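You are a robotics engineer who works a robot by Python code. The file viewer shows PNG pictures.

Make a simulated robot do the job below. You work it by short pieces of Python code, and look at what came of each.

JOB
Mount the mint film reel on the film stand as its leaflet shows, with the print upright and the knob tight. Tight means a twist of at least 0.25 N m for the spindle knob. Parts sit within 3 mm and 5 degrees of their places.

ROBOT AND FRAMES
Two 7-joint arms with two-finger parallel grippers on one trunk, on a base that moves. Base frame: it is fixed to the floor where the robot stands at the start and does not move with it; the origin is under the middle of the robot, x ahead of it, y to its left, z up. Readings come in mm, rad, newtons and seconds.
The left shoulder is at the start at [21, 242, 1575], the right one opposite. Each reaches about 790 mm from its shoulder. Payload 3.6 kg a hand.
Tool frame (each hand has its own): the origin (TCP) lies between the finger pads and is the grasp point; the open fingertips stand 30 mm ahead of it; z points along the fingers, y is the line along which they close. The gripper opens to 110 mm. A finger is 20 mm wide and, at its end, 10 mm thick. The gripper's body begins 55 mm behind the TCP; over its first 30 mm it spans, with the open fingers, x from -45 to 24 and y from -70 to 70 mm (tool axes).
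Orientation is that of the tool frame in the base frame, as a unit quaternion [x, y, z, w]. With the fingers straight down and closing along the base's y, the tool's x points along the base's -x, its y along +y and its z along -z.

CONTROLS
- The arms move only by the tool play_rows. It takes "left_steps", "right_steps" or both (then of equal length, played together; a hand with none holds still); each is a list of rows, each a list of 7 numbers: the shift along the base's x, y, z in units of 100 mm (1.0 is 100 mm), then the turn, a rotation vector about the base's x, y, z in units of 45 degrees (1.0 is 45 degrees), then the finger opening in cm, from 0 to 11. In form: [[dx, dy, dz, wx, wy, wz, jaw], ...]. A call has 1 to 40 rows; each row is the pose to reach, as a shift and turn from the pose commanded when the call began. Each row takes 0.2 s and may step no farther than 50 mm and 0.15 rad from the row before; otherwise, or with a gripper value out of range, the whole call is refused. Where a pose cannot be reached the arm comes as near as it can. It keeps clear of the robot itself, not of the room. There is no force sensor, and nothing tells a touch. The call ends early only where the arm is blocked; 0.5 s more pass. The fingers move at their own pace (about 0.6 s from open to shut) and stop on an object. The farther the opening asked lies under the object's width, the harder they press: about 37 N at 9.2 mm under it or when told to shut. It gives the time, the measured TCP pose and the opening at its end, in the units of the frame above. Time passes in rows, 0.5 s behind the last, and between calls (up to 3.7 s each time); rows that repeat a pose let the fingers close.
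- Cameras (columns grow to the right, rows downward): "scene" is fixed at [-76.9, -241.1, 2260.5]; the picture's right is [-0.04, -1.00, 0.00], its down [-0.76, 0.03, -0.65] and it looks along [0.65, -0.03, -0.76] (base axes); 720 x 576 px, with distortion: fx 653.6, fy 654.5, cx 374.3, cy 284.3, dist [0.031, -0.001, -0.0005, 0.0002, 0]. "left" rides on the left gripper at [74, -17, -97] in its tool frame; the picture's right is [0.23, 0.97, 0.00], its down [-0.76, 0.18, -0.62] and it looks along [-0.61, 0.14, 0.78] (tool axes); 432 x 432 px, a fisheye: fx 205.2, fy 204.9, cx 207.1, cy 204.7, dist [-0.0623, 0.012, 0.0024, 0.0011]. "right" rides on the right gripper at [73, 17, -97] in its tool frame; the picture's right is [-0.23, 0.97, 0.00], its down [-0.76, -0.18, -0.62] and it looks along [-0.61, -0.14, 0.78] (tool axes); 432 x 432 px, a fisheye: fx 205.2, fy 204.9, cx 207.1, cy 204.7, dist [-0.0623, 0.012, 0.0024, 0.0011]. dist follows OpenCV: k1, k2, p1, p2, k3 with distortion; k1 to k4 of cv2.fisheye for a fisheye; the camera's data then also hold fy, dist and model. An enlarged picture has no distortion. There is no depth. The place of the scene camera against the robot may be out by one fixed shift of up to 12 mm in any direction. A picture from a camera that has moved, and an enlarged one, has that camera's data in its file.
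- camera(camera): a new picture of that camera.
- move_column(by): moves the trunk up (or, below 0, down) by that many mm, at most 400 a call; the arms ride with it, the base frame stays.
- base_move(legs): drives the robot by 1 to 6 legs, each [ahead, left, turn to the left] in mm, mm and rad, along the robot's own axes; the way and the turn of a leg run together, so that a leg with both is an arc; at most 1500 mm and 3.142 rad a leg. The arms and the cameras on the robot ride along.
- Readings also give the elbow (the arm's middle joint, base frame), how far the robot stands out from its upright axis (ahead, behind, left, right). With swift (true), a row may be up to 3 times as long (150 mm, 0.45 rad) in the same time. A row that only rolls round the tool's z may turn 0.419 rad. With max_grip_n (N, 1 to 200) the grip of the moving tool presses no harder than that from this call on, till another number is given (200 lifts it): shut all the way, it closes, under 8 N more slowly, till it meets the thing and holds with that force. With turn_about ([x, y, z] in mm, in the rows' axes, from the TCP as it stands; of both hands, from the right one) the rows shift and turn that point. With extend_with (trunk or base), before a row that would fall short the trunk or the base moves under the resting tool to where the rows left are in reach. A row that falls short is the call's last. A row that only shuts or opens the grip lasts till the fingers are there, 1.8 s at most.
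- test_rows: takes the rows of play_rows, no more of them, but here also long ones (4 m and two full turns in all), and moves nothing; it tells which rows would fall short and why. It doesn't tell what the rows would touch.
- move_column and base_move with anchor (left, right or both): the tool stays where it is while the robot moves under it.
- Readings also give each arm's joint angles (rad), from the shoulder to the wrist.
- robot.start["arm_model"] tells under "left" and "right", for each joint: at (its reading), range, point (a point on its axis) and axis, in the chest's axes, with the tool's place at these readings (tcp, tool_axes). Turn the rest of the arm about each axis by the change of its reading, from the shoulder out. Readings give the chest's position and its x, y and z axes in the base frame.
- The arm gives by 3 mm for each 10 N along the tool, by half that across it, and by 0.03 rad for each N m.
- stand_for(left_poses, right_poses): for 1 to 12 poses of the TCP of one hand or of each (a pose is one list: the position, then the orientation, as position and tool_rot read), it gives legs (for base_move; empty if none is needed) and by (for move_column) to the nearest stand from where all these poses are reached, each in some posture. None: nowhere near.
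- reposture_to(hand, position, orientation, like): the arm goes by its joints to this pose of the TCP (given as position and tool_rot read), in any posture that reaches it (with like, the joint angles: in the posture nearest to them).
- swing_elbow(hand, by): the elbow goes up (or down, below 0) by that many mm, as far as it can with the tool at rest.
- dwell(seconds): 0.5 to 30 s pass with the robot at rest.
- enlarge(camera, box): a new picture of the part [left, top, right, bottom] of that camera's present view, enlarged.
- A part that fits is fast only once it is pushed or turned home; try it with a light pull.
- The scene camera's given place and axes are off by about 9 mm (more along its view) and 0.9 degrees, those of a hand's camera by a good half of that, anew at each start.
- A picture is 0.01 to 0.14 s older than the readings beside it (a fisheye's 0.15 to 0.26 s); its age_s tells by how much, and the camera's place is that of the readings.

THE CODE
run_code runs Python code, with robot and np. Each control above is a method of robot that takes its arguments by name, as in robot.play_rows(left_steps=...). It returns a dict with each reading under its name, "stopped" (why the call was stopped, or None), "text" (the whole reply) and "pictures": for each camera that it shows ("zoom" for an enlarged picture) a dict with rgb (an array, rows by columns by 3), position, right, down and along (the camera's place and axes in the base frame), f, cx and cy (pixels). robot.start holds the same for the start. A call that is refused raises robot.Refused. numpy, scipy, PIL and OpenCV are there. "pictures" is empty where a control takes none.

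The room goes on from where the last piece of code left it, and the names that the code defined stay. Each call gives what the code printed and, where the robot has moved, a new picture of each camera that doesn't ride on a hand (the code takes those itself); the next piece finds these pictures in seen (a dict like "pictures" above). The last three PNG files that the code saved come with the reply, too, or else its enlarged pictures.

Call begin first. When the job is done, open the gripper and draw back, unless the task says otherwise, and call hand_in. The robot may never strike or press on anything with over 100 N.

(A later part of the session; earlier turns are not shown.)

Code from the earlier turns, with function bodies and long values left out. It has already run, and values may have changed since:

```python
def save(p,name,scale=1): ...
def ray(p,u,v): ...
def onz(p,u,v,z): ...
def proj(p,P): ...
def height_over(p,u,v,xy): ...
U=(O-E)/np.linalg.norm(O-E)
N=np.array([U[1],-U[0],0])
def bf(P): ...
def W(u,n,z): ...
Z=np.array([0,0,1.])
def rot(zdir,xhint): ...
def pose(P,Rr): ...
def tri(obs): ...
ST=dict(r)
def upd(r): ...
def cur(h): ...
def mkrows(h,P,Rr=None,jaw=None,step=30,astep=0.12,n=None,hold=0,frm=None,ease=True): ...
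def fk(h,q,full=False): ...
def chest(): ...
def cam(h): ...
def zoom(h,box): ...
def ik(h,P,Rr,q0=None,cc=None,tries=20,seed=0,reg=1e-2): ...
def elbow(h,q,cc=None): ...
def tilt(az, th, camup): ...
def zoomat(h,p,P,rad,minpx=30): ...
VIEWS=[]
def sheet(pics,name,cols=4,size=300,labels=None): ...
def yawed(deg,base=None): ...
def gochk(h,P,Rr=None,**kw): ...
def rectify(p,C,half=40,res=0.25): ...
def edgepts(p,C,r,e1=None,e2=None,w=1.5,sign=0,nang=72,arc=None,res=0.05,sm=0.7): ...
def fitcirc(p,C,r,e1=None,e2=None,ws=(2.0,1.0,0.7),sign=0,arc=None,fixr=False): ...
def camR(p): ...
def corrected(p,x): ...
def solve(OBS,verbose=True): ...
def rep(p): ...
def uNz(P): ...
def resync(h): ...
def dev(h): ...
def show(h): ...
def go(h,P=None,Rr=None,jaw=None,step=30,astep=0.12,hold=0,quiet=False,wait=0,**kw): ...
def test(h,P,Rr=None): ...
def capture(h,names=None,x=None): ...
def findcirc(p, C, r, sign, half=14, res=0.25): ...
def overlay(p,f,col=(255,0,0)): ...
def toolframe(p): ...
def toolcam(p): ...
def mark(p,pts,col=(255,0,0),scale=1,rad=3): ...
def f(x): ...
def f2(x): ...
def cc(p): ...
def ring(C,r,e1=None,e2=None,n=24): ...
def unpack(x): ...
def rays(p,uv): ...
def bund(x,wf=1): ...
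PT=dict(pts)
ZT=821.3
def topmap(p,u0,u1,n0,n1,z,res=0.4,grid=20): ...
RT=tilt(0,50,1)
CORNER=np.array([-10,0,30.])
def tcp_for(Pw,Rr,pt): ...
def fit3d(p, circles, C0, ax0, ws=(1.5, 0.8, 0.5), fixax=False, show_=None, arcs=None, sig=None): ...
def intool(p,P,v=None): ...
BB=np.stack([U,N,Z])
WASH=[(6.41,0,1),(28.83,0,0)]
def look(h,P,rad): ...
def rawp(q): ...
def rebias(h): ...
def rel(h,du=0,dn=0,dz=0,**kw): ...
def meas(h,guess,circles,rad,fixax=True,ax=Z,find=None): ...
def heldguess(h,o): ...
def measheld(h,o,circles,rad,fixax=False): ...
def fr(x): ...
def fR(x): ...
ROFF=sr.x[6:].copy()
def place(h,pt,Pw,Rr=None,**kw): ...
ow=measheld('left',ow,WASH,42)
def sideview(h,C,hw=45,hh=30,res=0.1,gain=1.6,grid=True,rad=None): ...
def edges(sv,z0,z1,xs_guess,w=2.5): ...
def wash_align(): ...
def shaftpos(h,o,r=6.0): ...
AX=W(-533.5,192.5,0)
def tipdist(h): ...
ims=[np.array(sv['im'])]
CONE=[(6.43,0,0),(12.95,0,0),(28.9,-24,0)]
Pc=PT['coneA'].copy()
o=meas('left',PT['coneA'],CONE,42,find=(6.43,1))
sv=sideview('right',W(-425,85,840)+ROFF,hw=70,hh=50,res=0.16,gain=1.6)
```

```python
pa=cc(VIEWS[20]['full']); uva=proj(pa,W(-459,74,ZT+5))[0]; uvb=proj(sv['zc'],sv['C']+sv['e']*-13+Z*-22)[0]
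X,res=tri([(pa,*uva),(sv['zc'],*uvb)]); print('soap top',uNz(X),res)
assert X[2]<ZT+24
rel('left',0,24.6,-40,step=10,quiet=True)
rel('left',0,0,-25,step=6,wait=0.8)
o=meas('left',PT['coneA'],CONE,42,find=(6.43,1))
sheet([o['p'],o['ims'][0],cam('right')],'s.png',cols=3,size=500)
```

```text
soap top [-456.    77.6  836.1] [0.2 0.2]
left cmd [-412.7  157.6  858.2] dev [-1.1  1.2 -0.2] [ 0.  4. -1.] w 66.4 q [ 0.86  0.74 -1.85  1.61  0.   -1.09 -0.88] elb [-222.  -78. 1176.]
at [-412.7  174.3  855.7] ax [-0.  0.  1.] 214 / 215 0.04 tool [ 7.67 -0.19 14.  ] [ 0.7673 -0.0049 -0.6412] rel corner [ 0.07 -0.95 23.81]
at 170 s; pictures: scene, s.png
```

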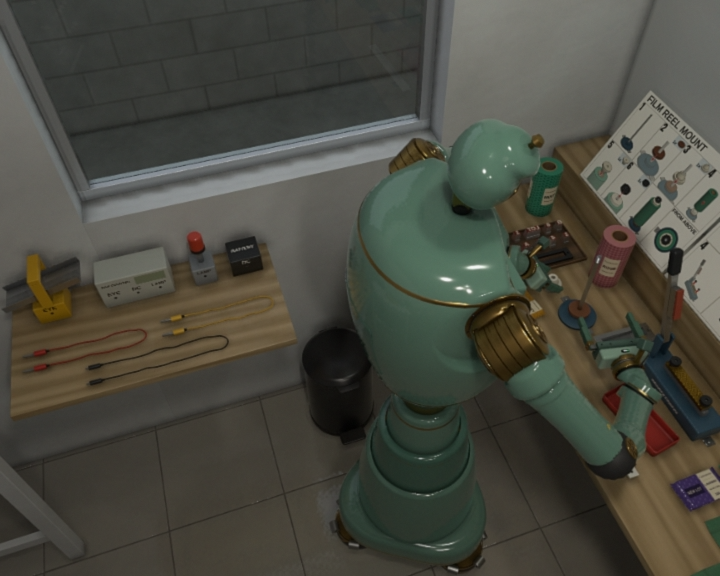

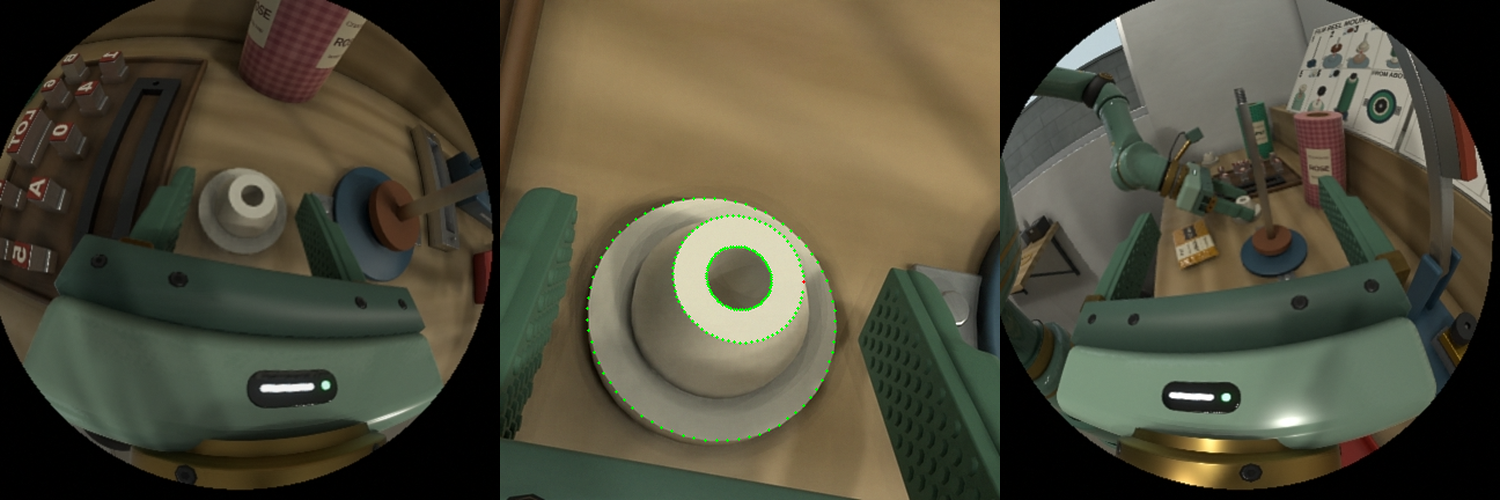

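```python
rel('left',0,-0.7,-9.0,step=3,wait=0.6)
o=meas('left',PT['coneA'],CONE,42,find=(6.43,1))
assert 31.5<o['rel'][2]<34.2
go('left',jaw=0,hold=6,max_grip_n=28,wait=0.5)
o=meas('left',PT['coneA'],CONE,42,find=(6.43,1))
rel('left',0,0,45,step=10,wait=0.8)
oc=measheld('left',o,CONE,42)
sheet([oc['p'],oc['ims'][0],cam('right')],'s.png',cols=3,size=500)
```

```text
left cmd [-412.7  156.9  849.2] dev [-0.5  0.8  0.2] [ 0.  4. -1.] w 66.4 q [ 0.85  0.72 -1.85  1.58 -0.02 -1.08 -0.87] elb [-223.  -79. 1170.]
at [-412.8  174.9  855.4] ax [-0.  0.  1.] 215 / 216 0.032 tool [15.13 -0.05  9.22] [ 0.7659 -0.0036 -0.6429] rel corner [-0.07  0.24 32.6 ]
left cmd [-412.7  156.9  849.2] dev [-0.6  0.9  0.4] [0. 5. 2.] w 56.7 q [ 0.85  0.72 -1.85  1.58 -0.02 -1.08 -0.87] elb [-222.  -79. 1173.]
at [-412.1  174.4  856.5] ax [-0.  0.  1.] 201 / 209 0.038 tool [14.96 -0.42  8.61] [ 0.7643 -0.0047 -0.6449] rel corner [ 0.26 -0.25 32.87]
left cmd [-412.7  156.9  894.2] dev [-0.9 -0.3 -0.7] [0. 5. 2.] w 56.7 q [ 0.92  0.8  -1.85  1.76  0.09 -1.16 -0.93] elb [-204.  -79. 1193.]
held: tool [14.98 -0.4   8.63] [ 0.7653 -0.004  -0.6437] world ax [-0.0018  0.0011  1.    ] 192 / 197 0.032 at [-413.1  173.5  899.1]
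at 177 s; pictures: scene, s.png
```

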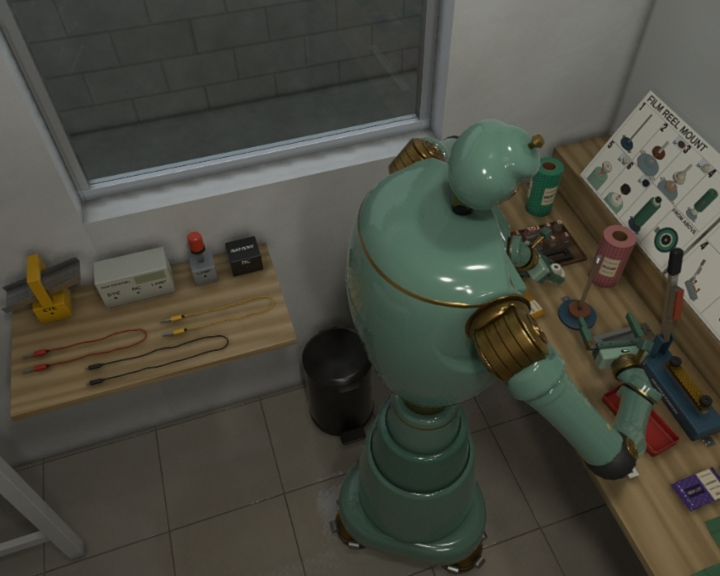

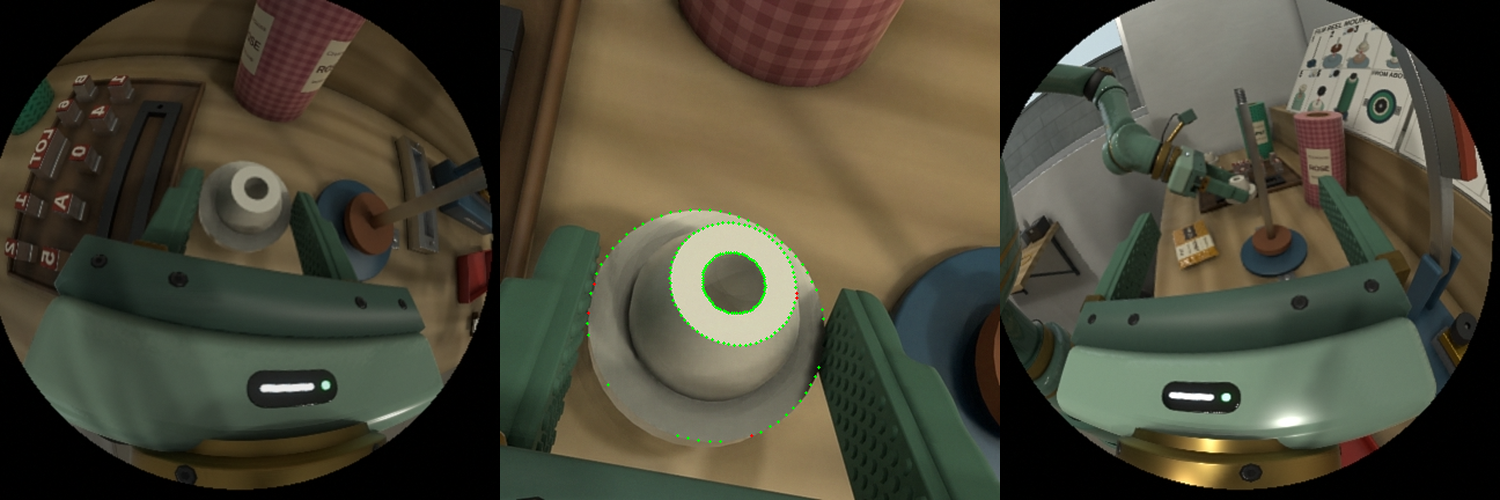

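```python
rel('left',0,-20,230,step=25,quiet=True)
# TCP that had the washer on the axis: (-533.6,175.9); cone bottom is 35 below its top
P=W(-533.6,176.5,0); P[2]=1063.8+6+35-RT.apply(oc['tool'])[2]
gochk('left',P+Z*15,step=20,quiet=True); go('left',P,step=5,wait=1.0)
rel('right',25,4,0,wait=1.0,quiet=True)
oc=measheld('left',oc,CONE,42)
sv=sideview('right',PT['tip']+ROFF+Z*8,hh=40)
ss=sideview('scene',W(-542,208,1074),hw=50,hh=70,res=0.16,rad=110); print((BB@ss['e']).round(3),(BB@sv['e']).round(3))
sheet([np.array(sv['im']),np.array(ss['im'])],'s.png',cols=2,size=800)
```

```text
left cmd [-533.6  176.5 1098.9] dev [-0.  -1.6  0.4] [0. 5. 2.] w 56.6 q [ 1.27  0.62 -1.66  2.13  0.87 -1.81 -0.95] elb [-251.   -5. 1257.]
held: tool [14.98 -0.38  8.68] [ 0.765  -0.0042 -0.644 ] world ax [ 0.0018 -0.0021  1.    ] 195 / 203 0.034 at [-533.6  191.8 1104.2]
[-0.693  0.721  0.   ] [-0.161  0.987  0.   ]
at 186 s; pictures: scene, s.png
```

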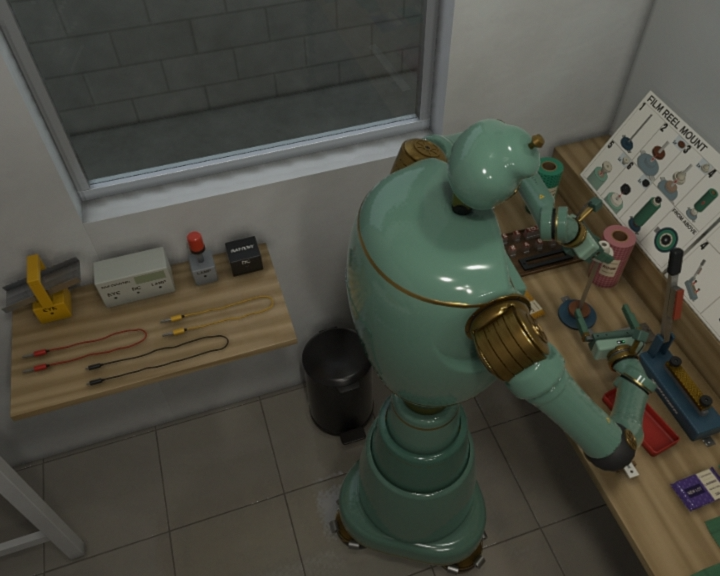

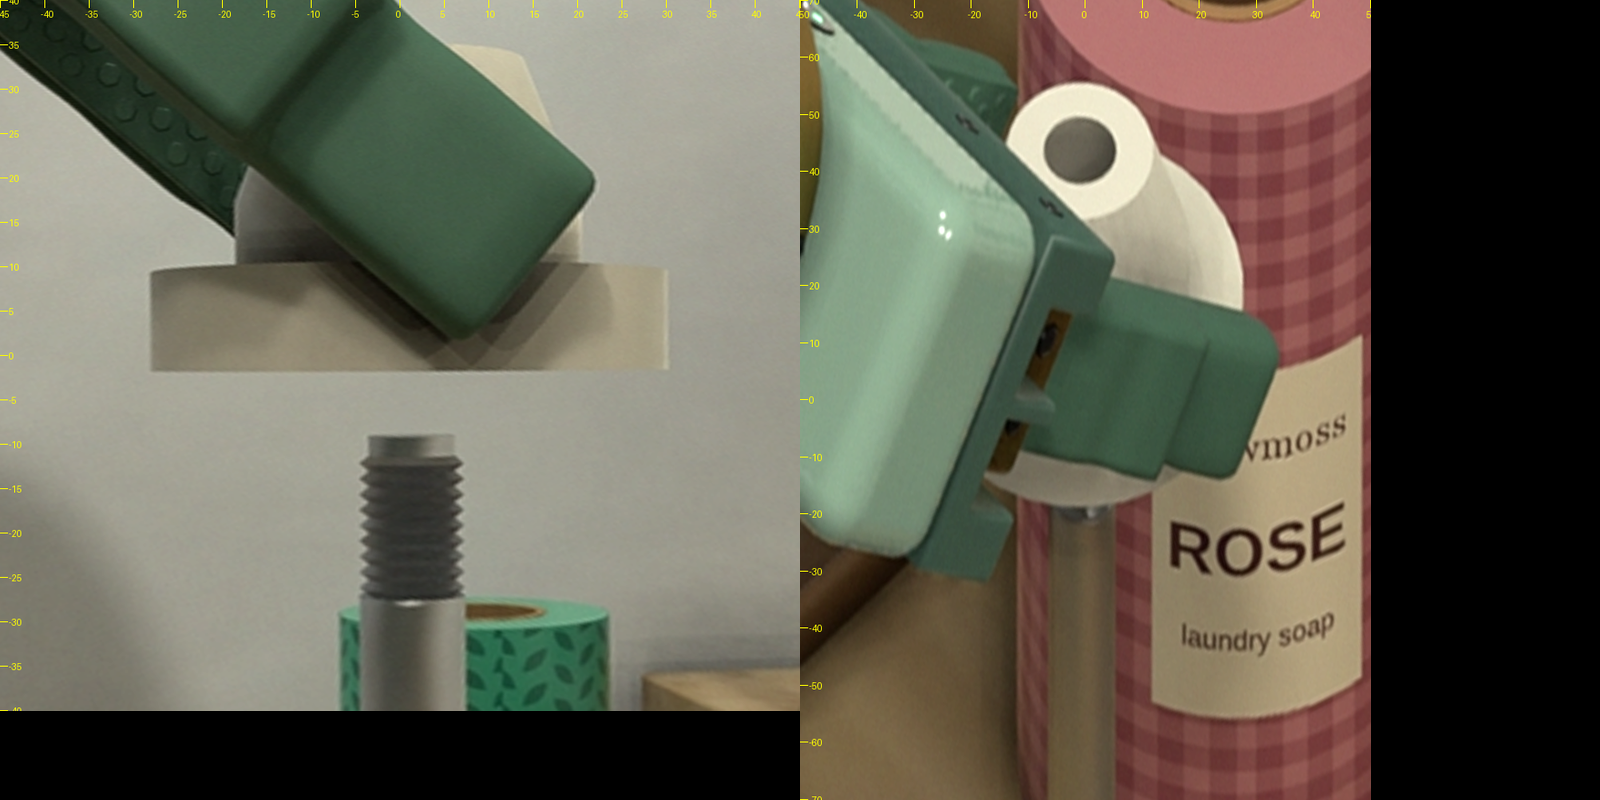

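```python
ef=edges(sv,0,8,[-28,30.2]); et=edges(sv,-11,-9.6,[-3.5,6.2],1); es=edges(sv,-38,-30,[-4.4,7.4],1.2)
print('right: flange',ef.round(2),ef.mean().round(2),'tip',et.mean().round(2),'shaft',es.round(2),es.mean().round(2))
eh=edges(ss,42.5,44.5,[-7.2,5.3],1.5); e1=edges(ss,-35,-22,[-6.4,5.3],1.5); e2=edges(ss,-68,-55,[-6.4,5.3],1.5)
print('scene: hole',eh.round(2),eh.mean().round(2),'shaft',e1.round(2),e1.mean().round(2),e2.round(2),e2.mean().round(2))
A=np.array([(BB@sv['e'])[:2],(BB@ss['e'])[:2]])
shaft_at_hole=e1.mean()+(e1.mean()-e2.mean())/33*72
print('need',np.linalg.solve(A,[es.mean()-ef.mean(),e1.mean()-eh.mean()]).round(2),shaft_at_hole)
```

```text
right: flange [-28.09  30.22] 1.07 tip 1.3 shaft [-4.59  7.44] 1.42
scene: hole [-7.28  5.35] -0.96 shaft [-7.83  5.34] -1.24 [-6.61  5.28] -0.67
need [0.94 0.51] -2.4970000904737164
at 186 s; pictures: none, as the robot has not moved
```

```python
rel('left',-0.1,0.3,-5,step=3,wait=0.6,quiet=True)
sv=sideview('right',PT['tip']+ROFF+Z*8,hh=40); ef=edges(sv,-5,3,[-28,30.2]); es=edges(sv,-38,-30,[-4.4,7.4],1.2); print(ef.mean(),es.mean())
ims=[np.array(sv['im'])]
if abs(ef.mean()-es.mean())<0.45:
    rel('left',0,0,-10,step=1.5,wait=0.6); o2=measheld('left',oc,CONE,42); sv=sideview('right',PT['tip']+ROFF+Z*8,hh=40); ims+=[np.array(sv['im']),o2['ims'][0]]
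sheet(ims,'s.png',cols=3,size=500)
```

```text
1.8461010844547427 1.41645852181027
left cmd [-533.7  176.8 1083.9] dev [-0.1  0.4  0. ] [0. 5. 2.] w 56.6 q [ 1.24  0.62 -1.68  2.11  0.82 -1.78 -0.96] elb [-249.   -5. 1250.]
held: tool [14.98 -0.38  8.68] [ 0.765  -0.0045 -0.644 ] world ax [1.8e-03 3.0e-04 1.0e+00] 194 / 202 0.034 at [-533.1  193.3 1088.7]
at 189 s; pictures: scene, s.png
```

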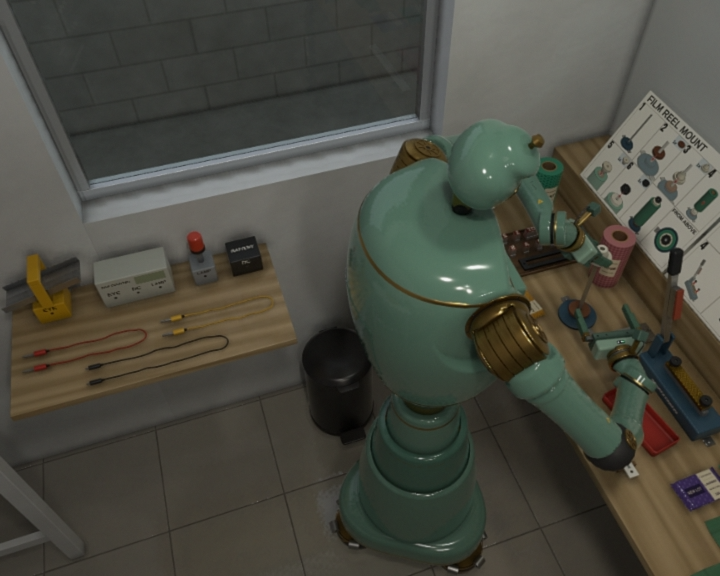

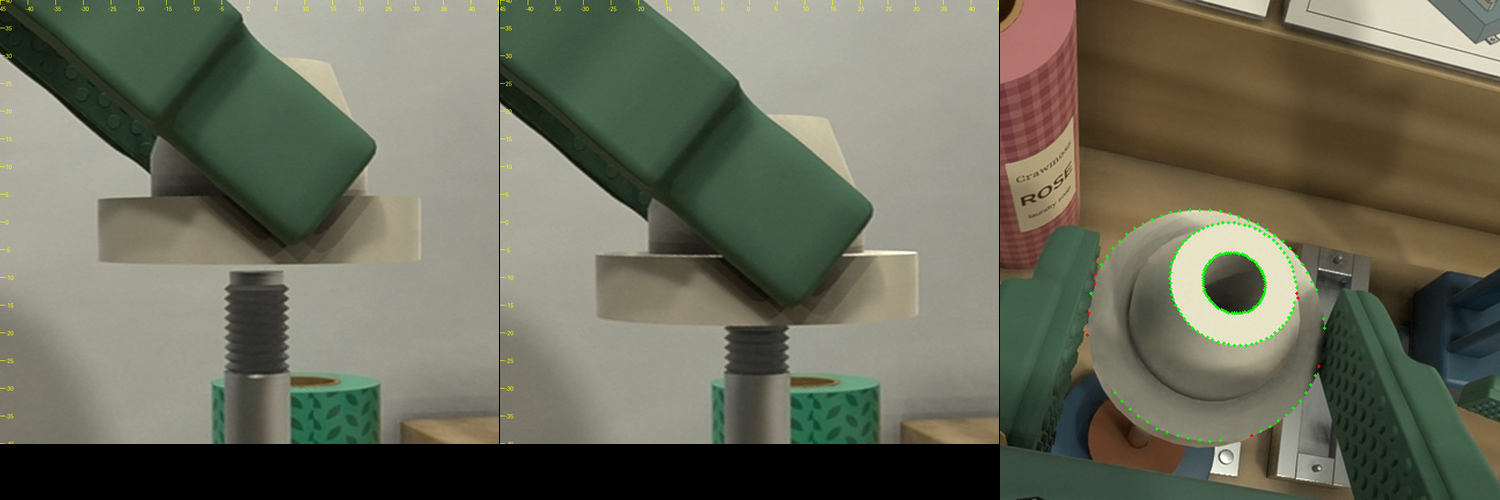

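```python
rel('right',-25,-4,0,quiet=True)
pics=[]
for dz,st in((-15,2),(-25,3),(-50,5),(-55,5),(-50,5)):
    rel('left',0,-0.05,dz,step=st,wait=0.6); o2=measheld('left',oc,CONE,42); pics.append(o2['ims'][0])
    if np.linalg.norm(o2['tool']-oc['tool'])>1.0 or abs(dev('left')[0][2])>2.5: print('check'); break
sv=sideview('right',AX+ROFF+Z*860,hw=45,hh=40,res=0.14,gain=1.6)
sheet(pics+[np.array(sv['im'])],'s.png',cols=3,size=450)
```

```text
left cmd [-533.7  176.8 1068.9] dev [ 0.6 -0.1 -0.3] [0. 5. 2.] w 56.6 q [ 1.22  0.61 -1.7   2.08  0.78 -1.75 -0.96] elb [-252.   -6. 1246.]
held: tool [14.98 -0.39  8.67] [ 0.7648 -0.0047 -0.6443] world ax [-1.e-04 -3.e-04  1.e+00] 197 / 203 0.033 at [-532.8  193.2 1074.9]
left cmd [-533.7  176.7 1043.9] dev [ 0.4 -0.6 -0.5] [0. 5. 2.] w 56.6 q [ 1.18  0.6  -1.72  2.04  0.7  -1.7  -0.95] elb [-255.  -11. 1233.]
held: tool [14.96 -0.36  8.68] [ 0.7647 -0.0044 -0.6444] world ax [-1.e-04  4.e-04  1.e+00] 142 / 155 0.042 at [-533.   192.4 1049.8]
left cmd [-533.7  176.6  993.9] dev [-0.  -0.6 -0.3] [0. 5. 2.] w 56.6 q [ 1.12  0.56 -1.8   1.92  0.56 -1.59 -0.93] elb [-266.  -14. 1209.]
held: tool [14.94 -0.36  8.72] [ 0.7644 -0.0048 -0.6447] world ax [ 7.e-04 -7.e-04  1.e+00] 132 / 152 0.038 at [-533.2  193.6 1000.3]
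left cmd [-533.7  176.6  938.9] dev [ 0.6  0.9 -0.6] [0. 5. 2.] w 56.6 q [ 1.04  0.51 -1.84  1.76  0.42 -1.47 -0.9 ] elb [-280.  -20. 1187.]
held: tool [14.94 -0.37  8.66] [ 0.7642 -0.0041 -0.645 ] world ax [-2.e-04 -3.e-04  1.e+00] 126 / 145 0.04 at [-534.1  192.4  944.9]
left cmd [-533.7  176.6  888.9] dev [-0.5  0.7 -0.9] [0. 5. 2.] w 56.6 q [ 0.98  0.44 -1.9   1.58  0.3  -1.35 -0.86] elb [-300.  -24. 1170.]
held: tool [14.95 -0.36  8.64] [ 0.764  -0.0039 -0.6452] world ax [-0.0015 -0.002   1.    ] 130 / 150 0.042 at [-533.6  194.1  895.1]
at 205 s; pictures: scene, s.png
```

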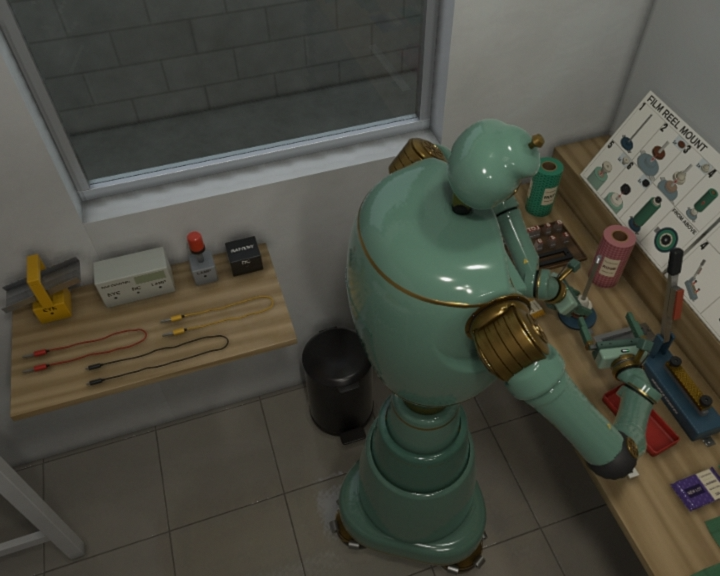

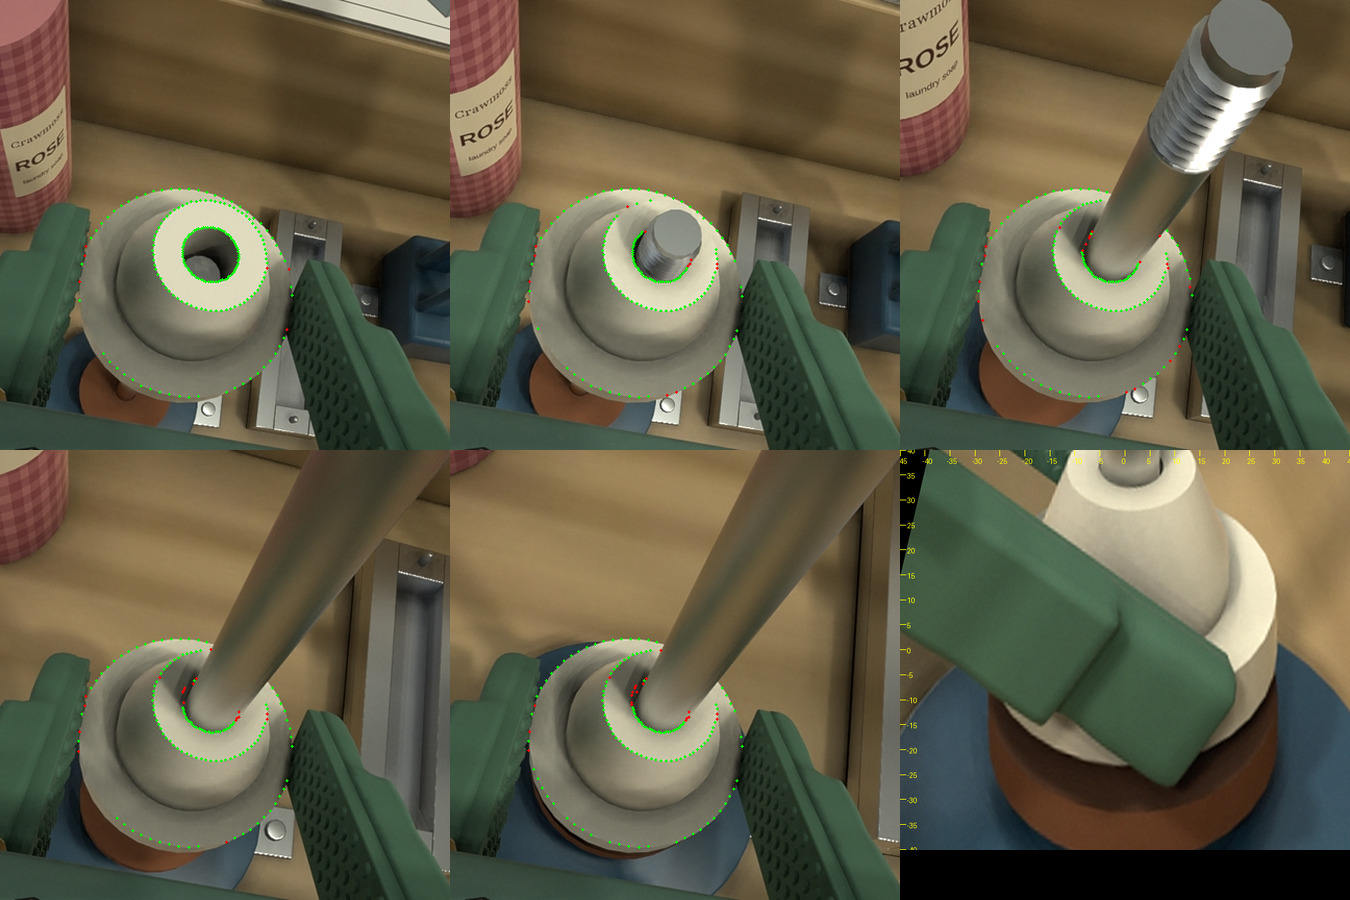

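```python
rel('left',0,0,-8.4,step=1.5,wait=0.6)
sv=sideview('right',AX+ROFF+Z*860,hw=45,hh=40,res=0.14,gain=1.6); ims=[np.array(sv['im'])]
go('left',jaw=7.5,hold=4,quiet=True)
rel('left',0,-55,45,step=12,wait=0.8)
sv=sideview('right',AX+ROFF+Z*860,hw=45,hh=40,res=0.14,gain=1.6); ims.append(np.array(sv['im']))
o=meas('left',AX+Z*886,CONE[1:],42); ims.append(o['ims'][0])
sheet(ims,'s.png',cols=3,size=500)
# mint reel estimate from stored views
obm=[]
for i in (4,27,26):
    if 'mint' in VIEWS[i]['z']: obm.append(cc(VIEWS[i]['z']['mint']))
sheet([mark(p,np.vstack([ring(W(-108,282,992),20),ring(W(-108,282,992),42)])) for p in obm],'s2.png',cols=3,size=432)
```

```text
left cmd [-533.7  176.6  880.5] dev [-0.   1.2 -0.5] [0. 5. 2.] w 56.6 q [ 0.96  0.43 -1.91  1.55  0.28 -1.34 -0.85] elb [-304.  -26. 1166.]
left cmd [-533.7  121.6  925.5] dev [0.1 1.3 0.6] [0. 5. 2.] w 74.6 q [ 0.93  0.54 -1.85  1.87  0.35 -1.61 -0.82] elb [-271.  -42. 1167.]
at [-533.1  193.3  887.1] ax [-0.  0.  1.] 100 / 109 0.051 tool [15.39  0.12 79.04] [ 0.7643 -0.0027 -0.6448] rel corner [ 2.000e-02  5.386e+01 -1.222e+01]
at 211 s; pictures: scene, s.png, s2.png
```

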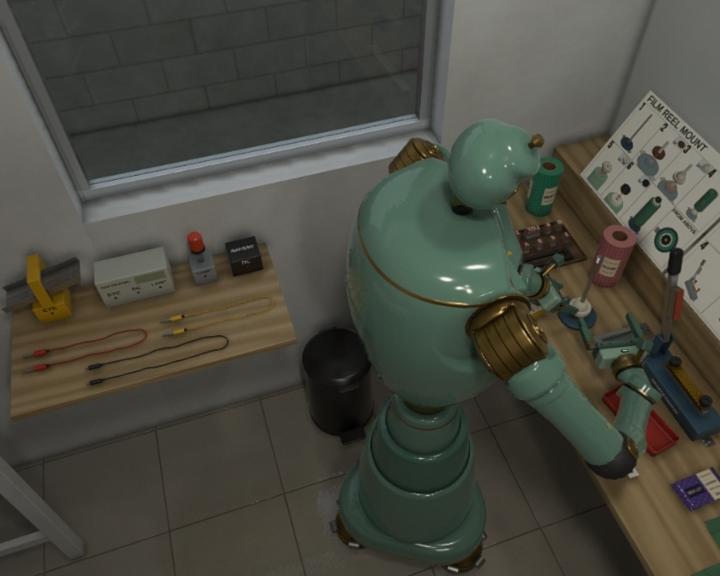

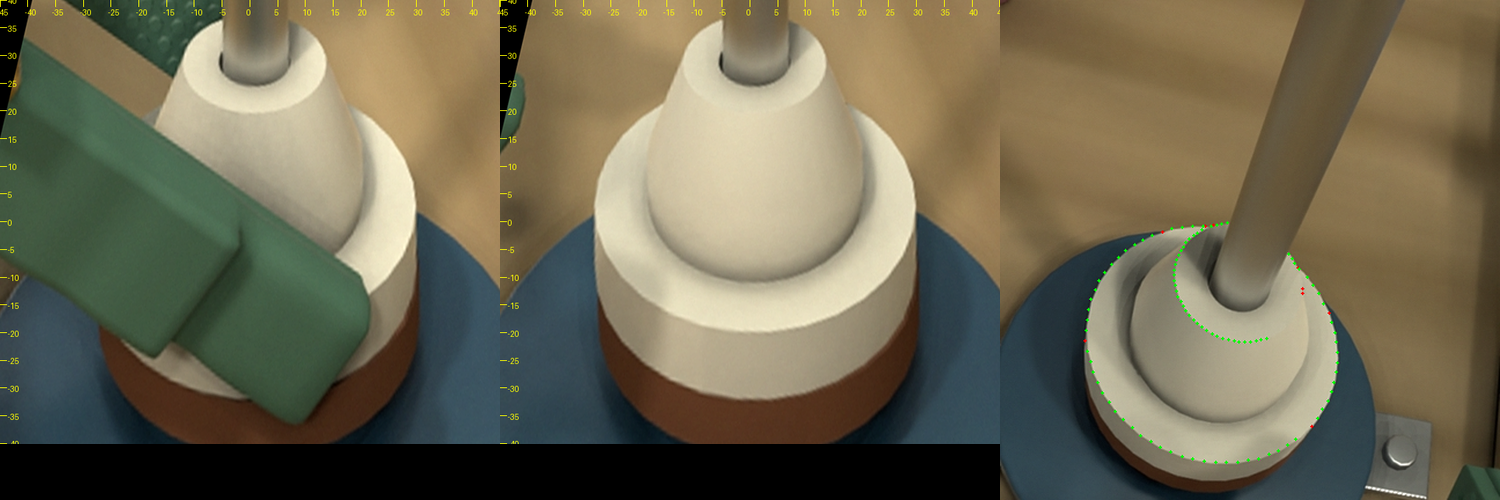

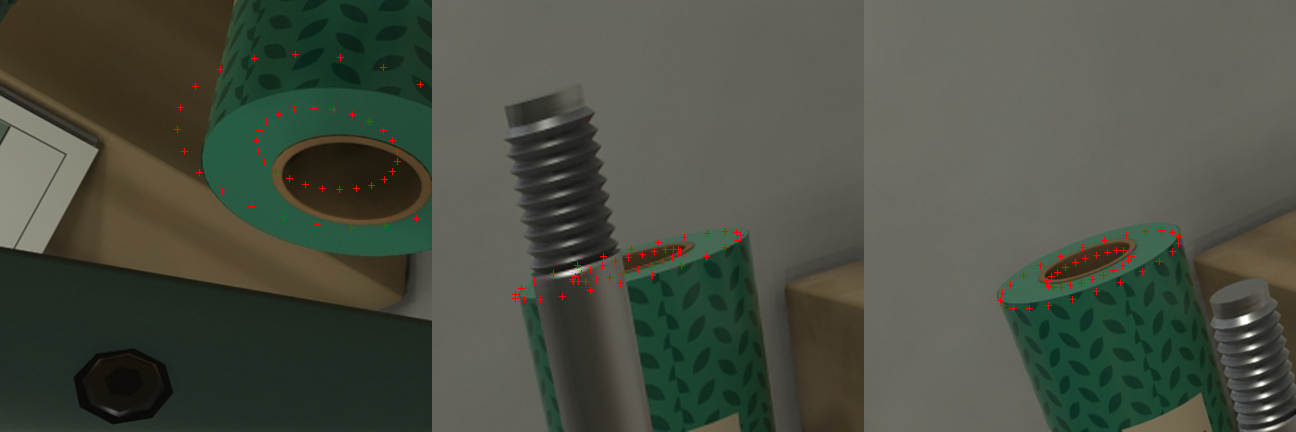

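```python
RM=tilt(22,60,1); GP=np.array([0,0,10.]); MINT=W(-103,284,994)
gochk('left',W(-440,90,1000),step=25,jaw=11,quiet=True)
hd=N*np.cos(np.radians(22))+U*np.sin(np.radians(22))
place('left',GP,MINT-hd*105+Z*20,RM,step=25,wait=1.2)
REEL=[(19.6,0,1),(42,0,0)]
p=cam('left'); zr=zoomat('left',cc(p),MINT,55); zc=cc(zr)
C,sc=findcirc(zc,MINT,19.6,1,half=14)
f1=fitcirc(zc,C,19.6,sign=1); f2=fitcirc(zc,f1['C'],42); f3=fitcirc(zc,f1['C'],22.3,ws=(1.2,0.7,0.5)); print(uNz(f1['C']),f1['r'],f1['n'],uNz(f2['C']),f2['r'],f2['n'],f3['r'],f3['n'])
sheet([p,overlay(zc,f1),overlay(zc,f2)],'s.png',cols=3,size=500); MV=[zc]
```

```text
left cmd [-145.6  178.6 1019. ] dev [-0.4  0.1  0. ] [-0.  0. -4.] w 109.5 q [ 1.19  1.34 -1.89  1.8   0.05 -0.94 -0.86] elb [-108. -173. 1303.]
[-107.7  279.7  994. ] 19.269985168478538 72 [-107.8  279.3  994. ] 41.20424396789384 59 22.079018273569897 65
at 217 s; pictures: scene, s.png
```

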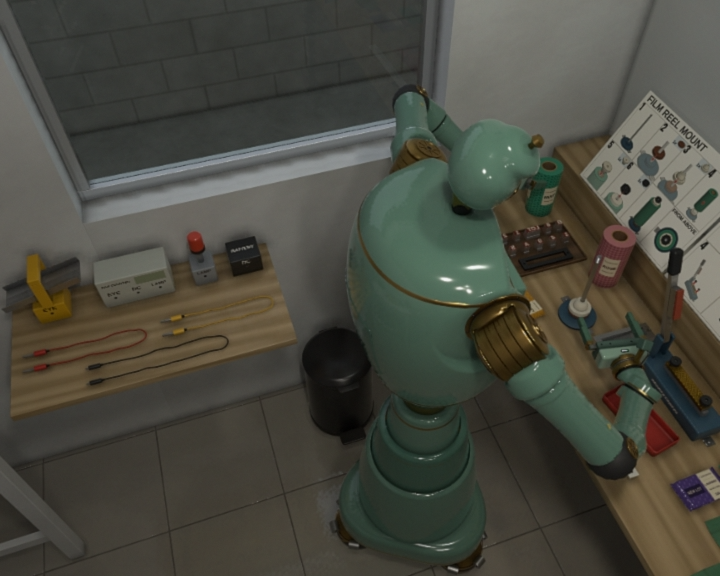

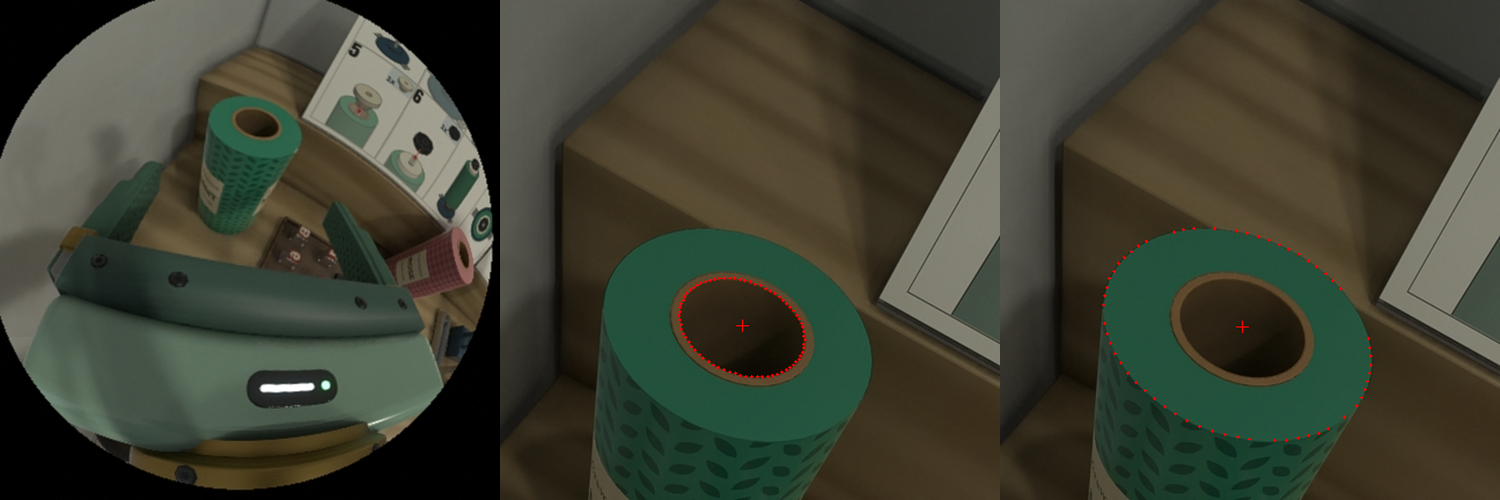

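```python
MINT=W(-106,283,992)
place('left',GP,MINT-hd*25+Z*45,RM,step=20,wait=1.2)
p=cam('left'); zr=zoomat('left',cc(p),MINT,55); zc=cc(zr)
C,sc=findcirc(zc,MINT,19.6,1,half=14); g1=fitcirc(zc,C,19.6,sign=1)
X,res=tri([(MV[0],*f1['uv']),(zc,*g1['uv'])]); print(uNz(X),res)
for q,ff in((MV[0],f1),(zc,g1)):
    C=onz(q,*ff['uv'],X[2]); print([round(fitcirc(q,C,r,sign=sg,ws=(1.2,0.7,0.5))['r'],2) for r,sg in((19.6,1),(22.4,0),(41.9,0))])
MINT=X
sheet([p,overlay(zc,g1)],'s.png',cols=2,size=600)
```

```text
left cmd [-118.6  251.8 1042. ] dev [-0.1  0.2  0. ] [-0.  0. -4.] w 109.5 q [ 1.29  1.22 -1.86  1.53  0.18 -0.73 -1.07] elb [-120. -132. 1303.]
[-109.1  280.   994.4] [1.4 1.4]
[np.float64(19.21), np.float64(22.01), np.float64(41.09)]
[np.float64(19.35), np.float64(22.4), np.float64(41.87)]
at 220 s; pictures: scene, s.png
```

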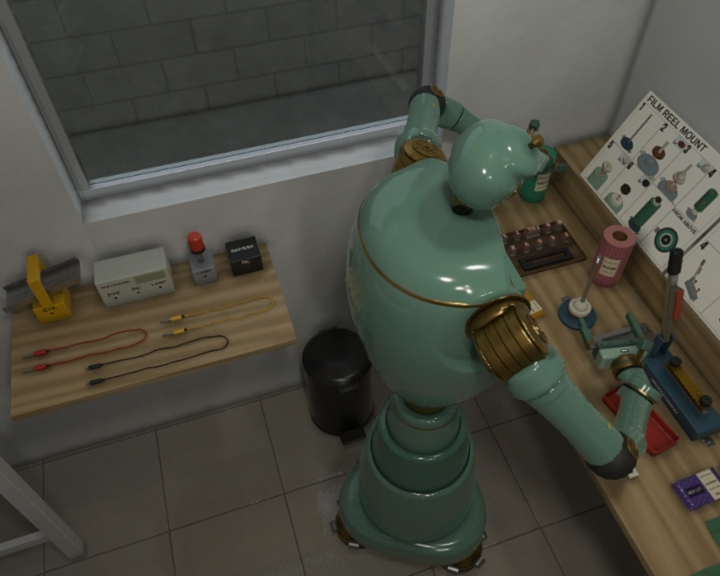

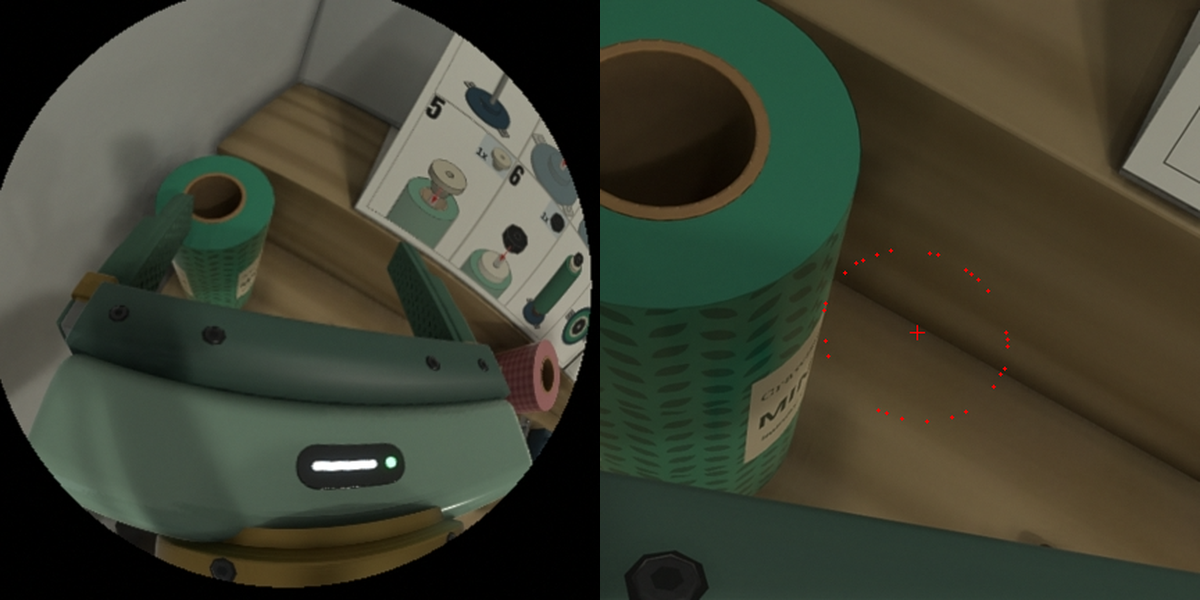

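```python
upd(robot.dwell(seconds=1.5)); show('left')
p=cam('left'); pc=cc(p)
g=onz(pc,215*432/600,197*432/600,992); print('guess',uNz(g))
zr=zoomat('left',pc,g,55); zc=cc(zr)
o=fit3d(zc,[(19.6,0,1),(22.5,0,0),(41.9,0,0)],g,Z,ws=(2.0,1.2,0.8,0.5)); print(uNz(o['C']),(BB@o['ax']).round(3),o['n'],o['of'],o['rms'])
zs=zoom('scene',[470,120,590,230])
pr=cam('right'); zr2=zoomat('right',cc(pr),W(-90,280,930),170)
sheet([p,o['ims'][0],zs,zr2],'s.png',cols=2,size=650)
```

```text
left cmd [-118.6  251.8 1042. ] dev [-0.2  0.3  0. ] [-0.  0. -4.] w 109.5 q [ 1.29  1.22 -1.86  1.53  0.18 -0.73 -1.07] elb [-124. -135. 1301.]
guess [-42.7 292.4 992. ]
[-42.2 291.8 993.3] [0.008 0.004 1.   ] 120 182 0.05891017083277564
at 221 s; pictures: scene, s.png
```

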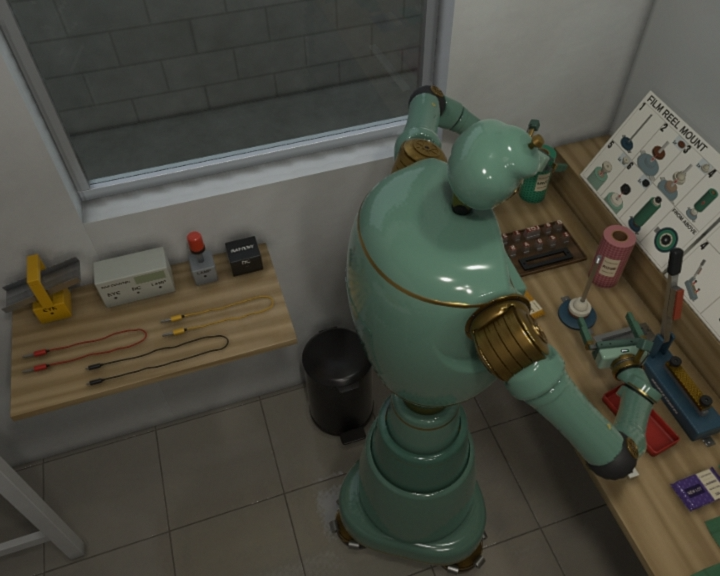

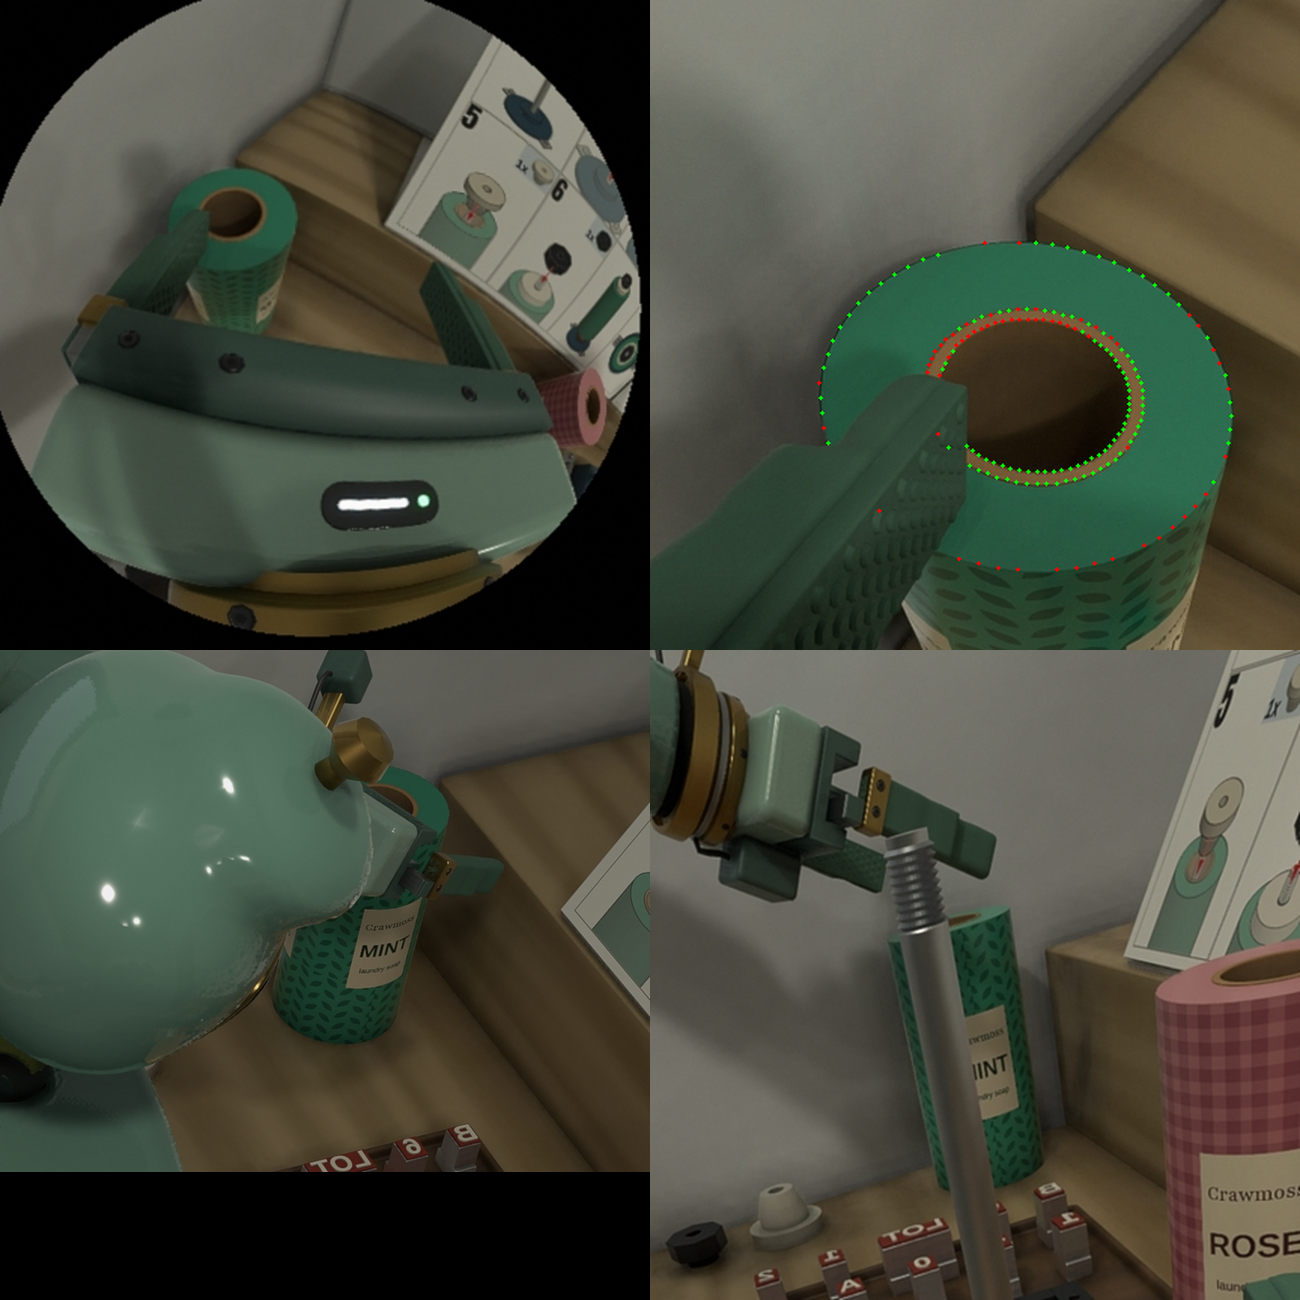

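```python
MINT=o['C'].copy()
k5=432/500;k6=432/650
X,res=tri([(MV[0],65*k5,143*k5),(zc,385*k6,206*k6),(cc(zr2),398*k6,295*k6)]); print('riser top corner',uNz(X),res); RC=X
X,res=tri([(MV[0],378*k5,302*k5),(pc,385*k6,222*k6),(cc(zr2),475*k6,308*k6)]); print('leaflet corner',uNz(X),res)
X,res=tri([(MV[0],226*k5,0),(pc,326*k6,90*k6)]); print('riser back corner (rough)',uNz(X),res)
a=zoomat('left',pc,W(10,480,960),140); b=zoomat('right',cc(pr),W(10,430,960),140)
l0=cc(VIEWS[0]['full'])
sheet([np.clip(a['rgb']*1.8,0,255),np.clip(b['rgb']*1.8,0,255),np.array(topmap(cc(VIEWS[16]['full']),-160,60,-60,260,ZT))],'s.png',cols=3,size=520)
```

```text
riser top corner [ 14.7 373.9 952.8] [3.2 2.1 4.7]
leaflet corner [-133.6  382.8  956.6] [3.7 2.1 1.9]
riser back corner (rough) [ 63.6 665.  898.1] [7.9 7.9]
at 221 s; pictures: s.png
```

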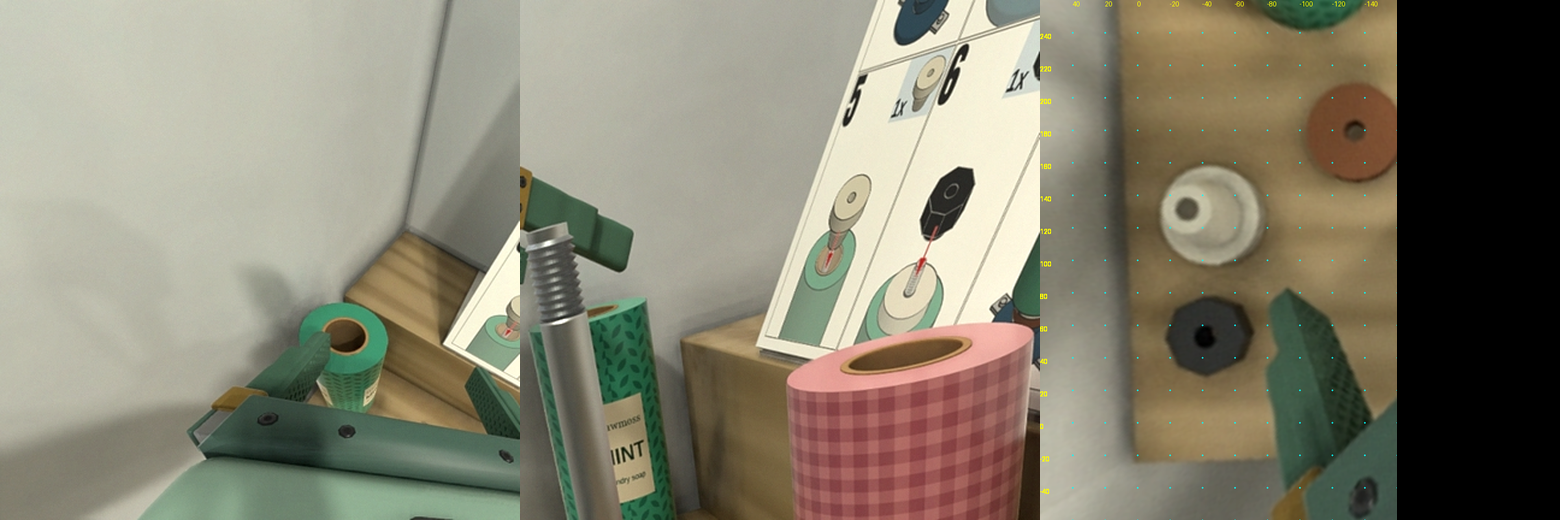

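```python
gochk('left',W(-220,190,1060),RM,step=20,quiet=True)
gochk('right',W(-740,110,1010),tilt(70,85,1),step=20,quiet=True)
r=upd(robot.move_column(by=-120,anchor='both')); print(r['text'])
upd(robot.dwell(seconds=0.8)); show('left'); show('right'); print('chest',bf(np.array(ST['chest position'])))
AZ=72; RM=tilt(AZ,60,1); hd=N*np.cos(np.radians(AZ))+U*np.sin(np.radians(AZ))
for P in (MINT-hd*110+Z*10,MINT-Z*35):
    P=P-RM.apply(GP); print(uNz(P))
    for m,q in ik('left',P,RM,q0=np.array(ST['left_joint angles'])): print('  ',round(m,2),q.round(2),elbow('left',q))
```

```text
clock: 226.6
left_position: [1317.9, -741.3, 1060.3]
left_tool_rot: [0.774, -0.388, 0.447, 0.224]
left_grip_width: 109.5
left_joint angles: [1.515, 1.487, -1.677, 2.272, 0.681, -1.351, -1.204]
left_elbow: [1338.7, -353.6, 1217.8]
right_position: [792.4, -797.2, 1009.0]
right_tool_rot: [0.737, -0.033, 0.674, 0.029]
right_grip_width: 109.4
right_joint angles: [0.77, 1.054, -1.232, 2.115, -0.234, 0.236, -2.089]
right_elbow: [340.7, -680.0, 1094.5]
trunk travel left (down, up): [-345.0, 418.0]
robot x, y, heading: [779.1, -383.3, -1.316]
stands out: [535.0, 319.0, 617.0, 569.0]
chest position: [789.6, -424.5, 1231.9]
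chest axes: [[0.2532, -0.9611, -0.1105], [0.967, 0.2548, -0.0001], [0.0282, -0.1068, 0.9939]]
left cmd [-220.  190. 1060.] dev [-0.1  1.3  0.5] [-0.  0. -4.] w 109.5 q [ 1.51  1.49 -1.68  2.27  0.68 -1.35 -1.2 ] elb [ -99. -178. 1218.]
right cmd [-740.  110. 1010.] dev [-0.9 -0.9 -1.4] [ 3. -3. -0.] w 109.4 q [ 0.77  1.05 -1.23  2.11 -0.24  0.24 -2.09] elb [-1147.  -121.  1094.]
chest [-647. -252. 1232.]
[-155.   255.2 1008.3]
   0.72 [ 1.4   0.96 -1.58  1.58  1.17 -2.15 -0.46] [-167.  -36. 1174.]
[-50.4 289.2 963.3]
   1.1 [ 1.19  0.91 -1.31  1.13  0.77 -1.62 -0.92] [-177.  -39. 1136.]
at 227 s; pictures: scene
```

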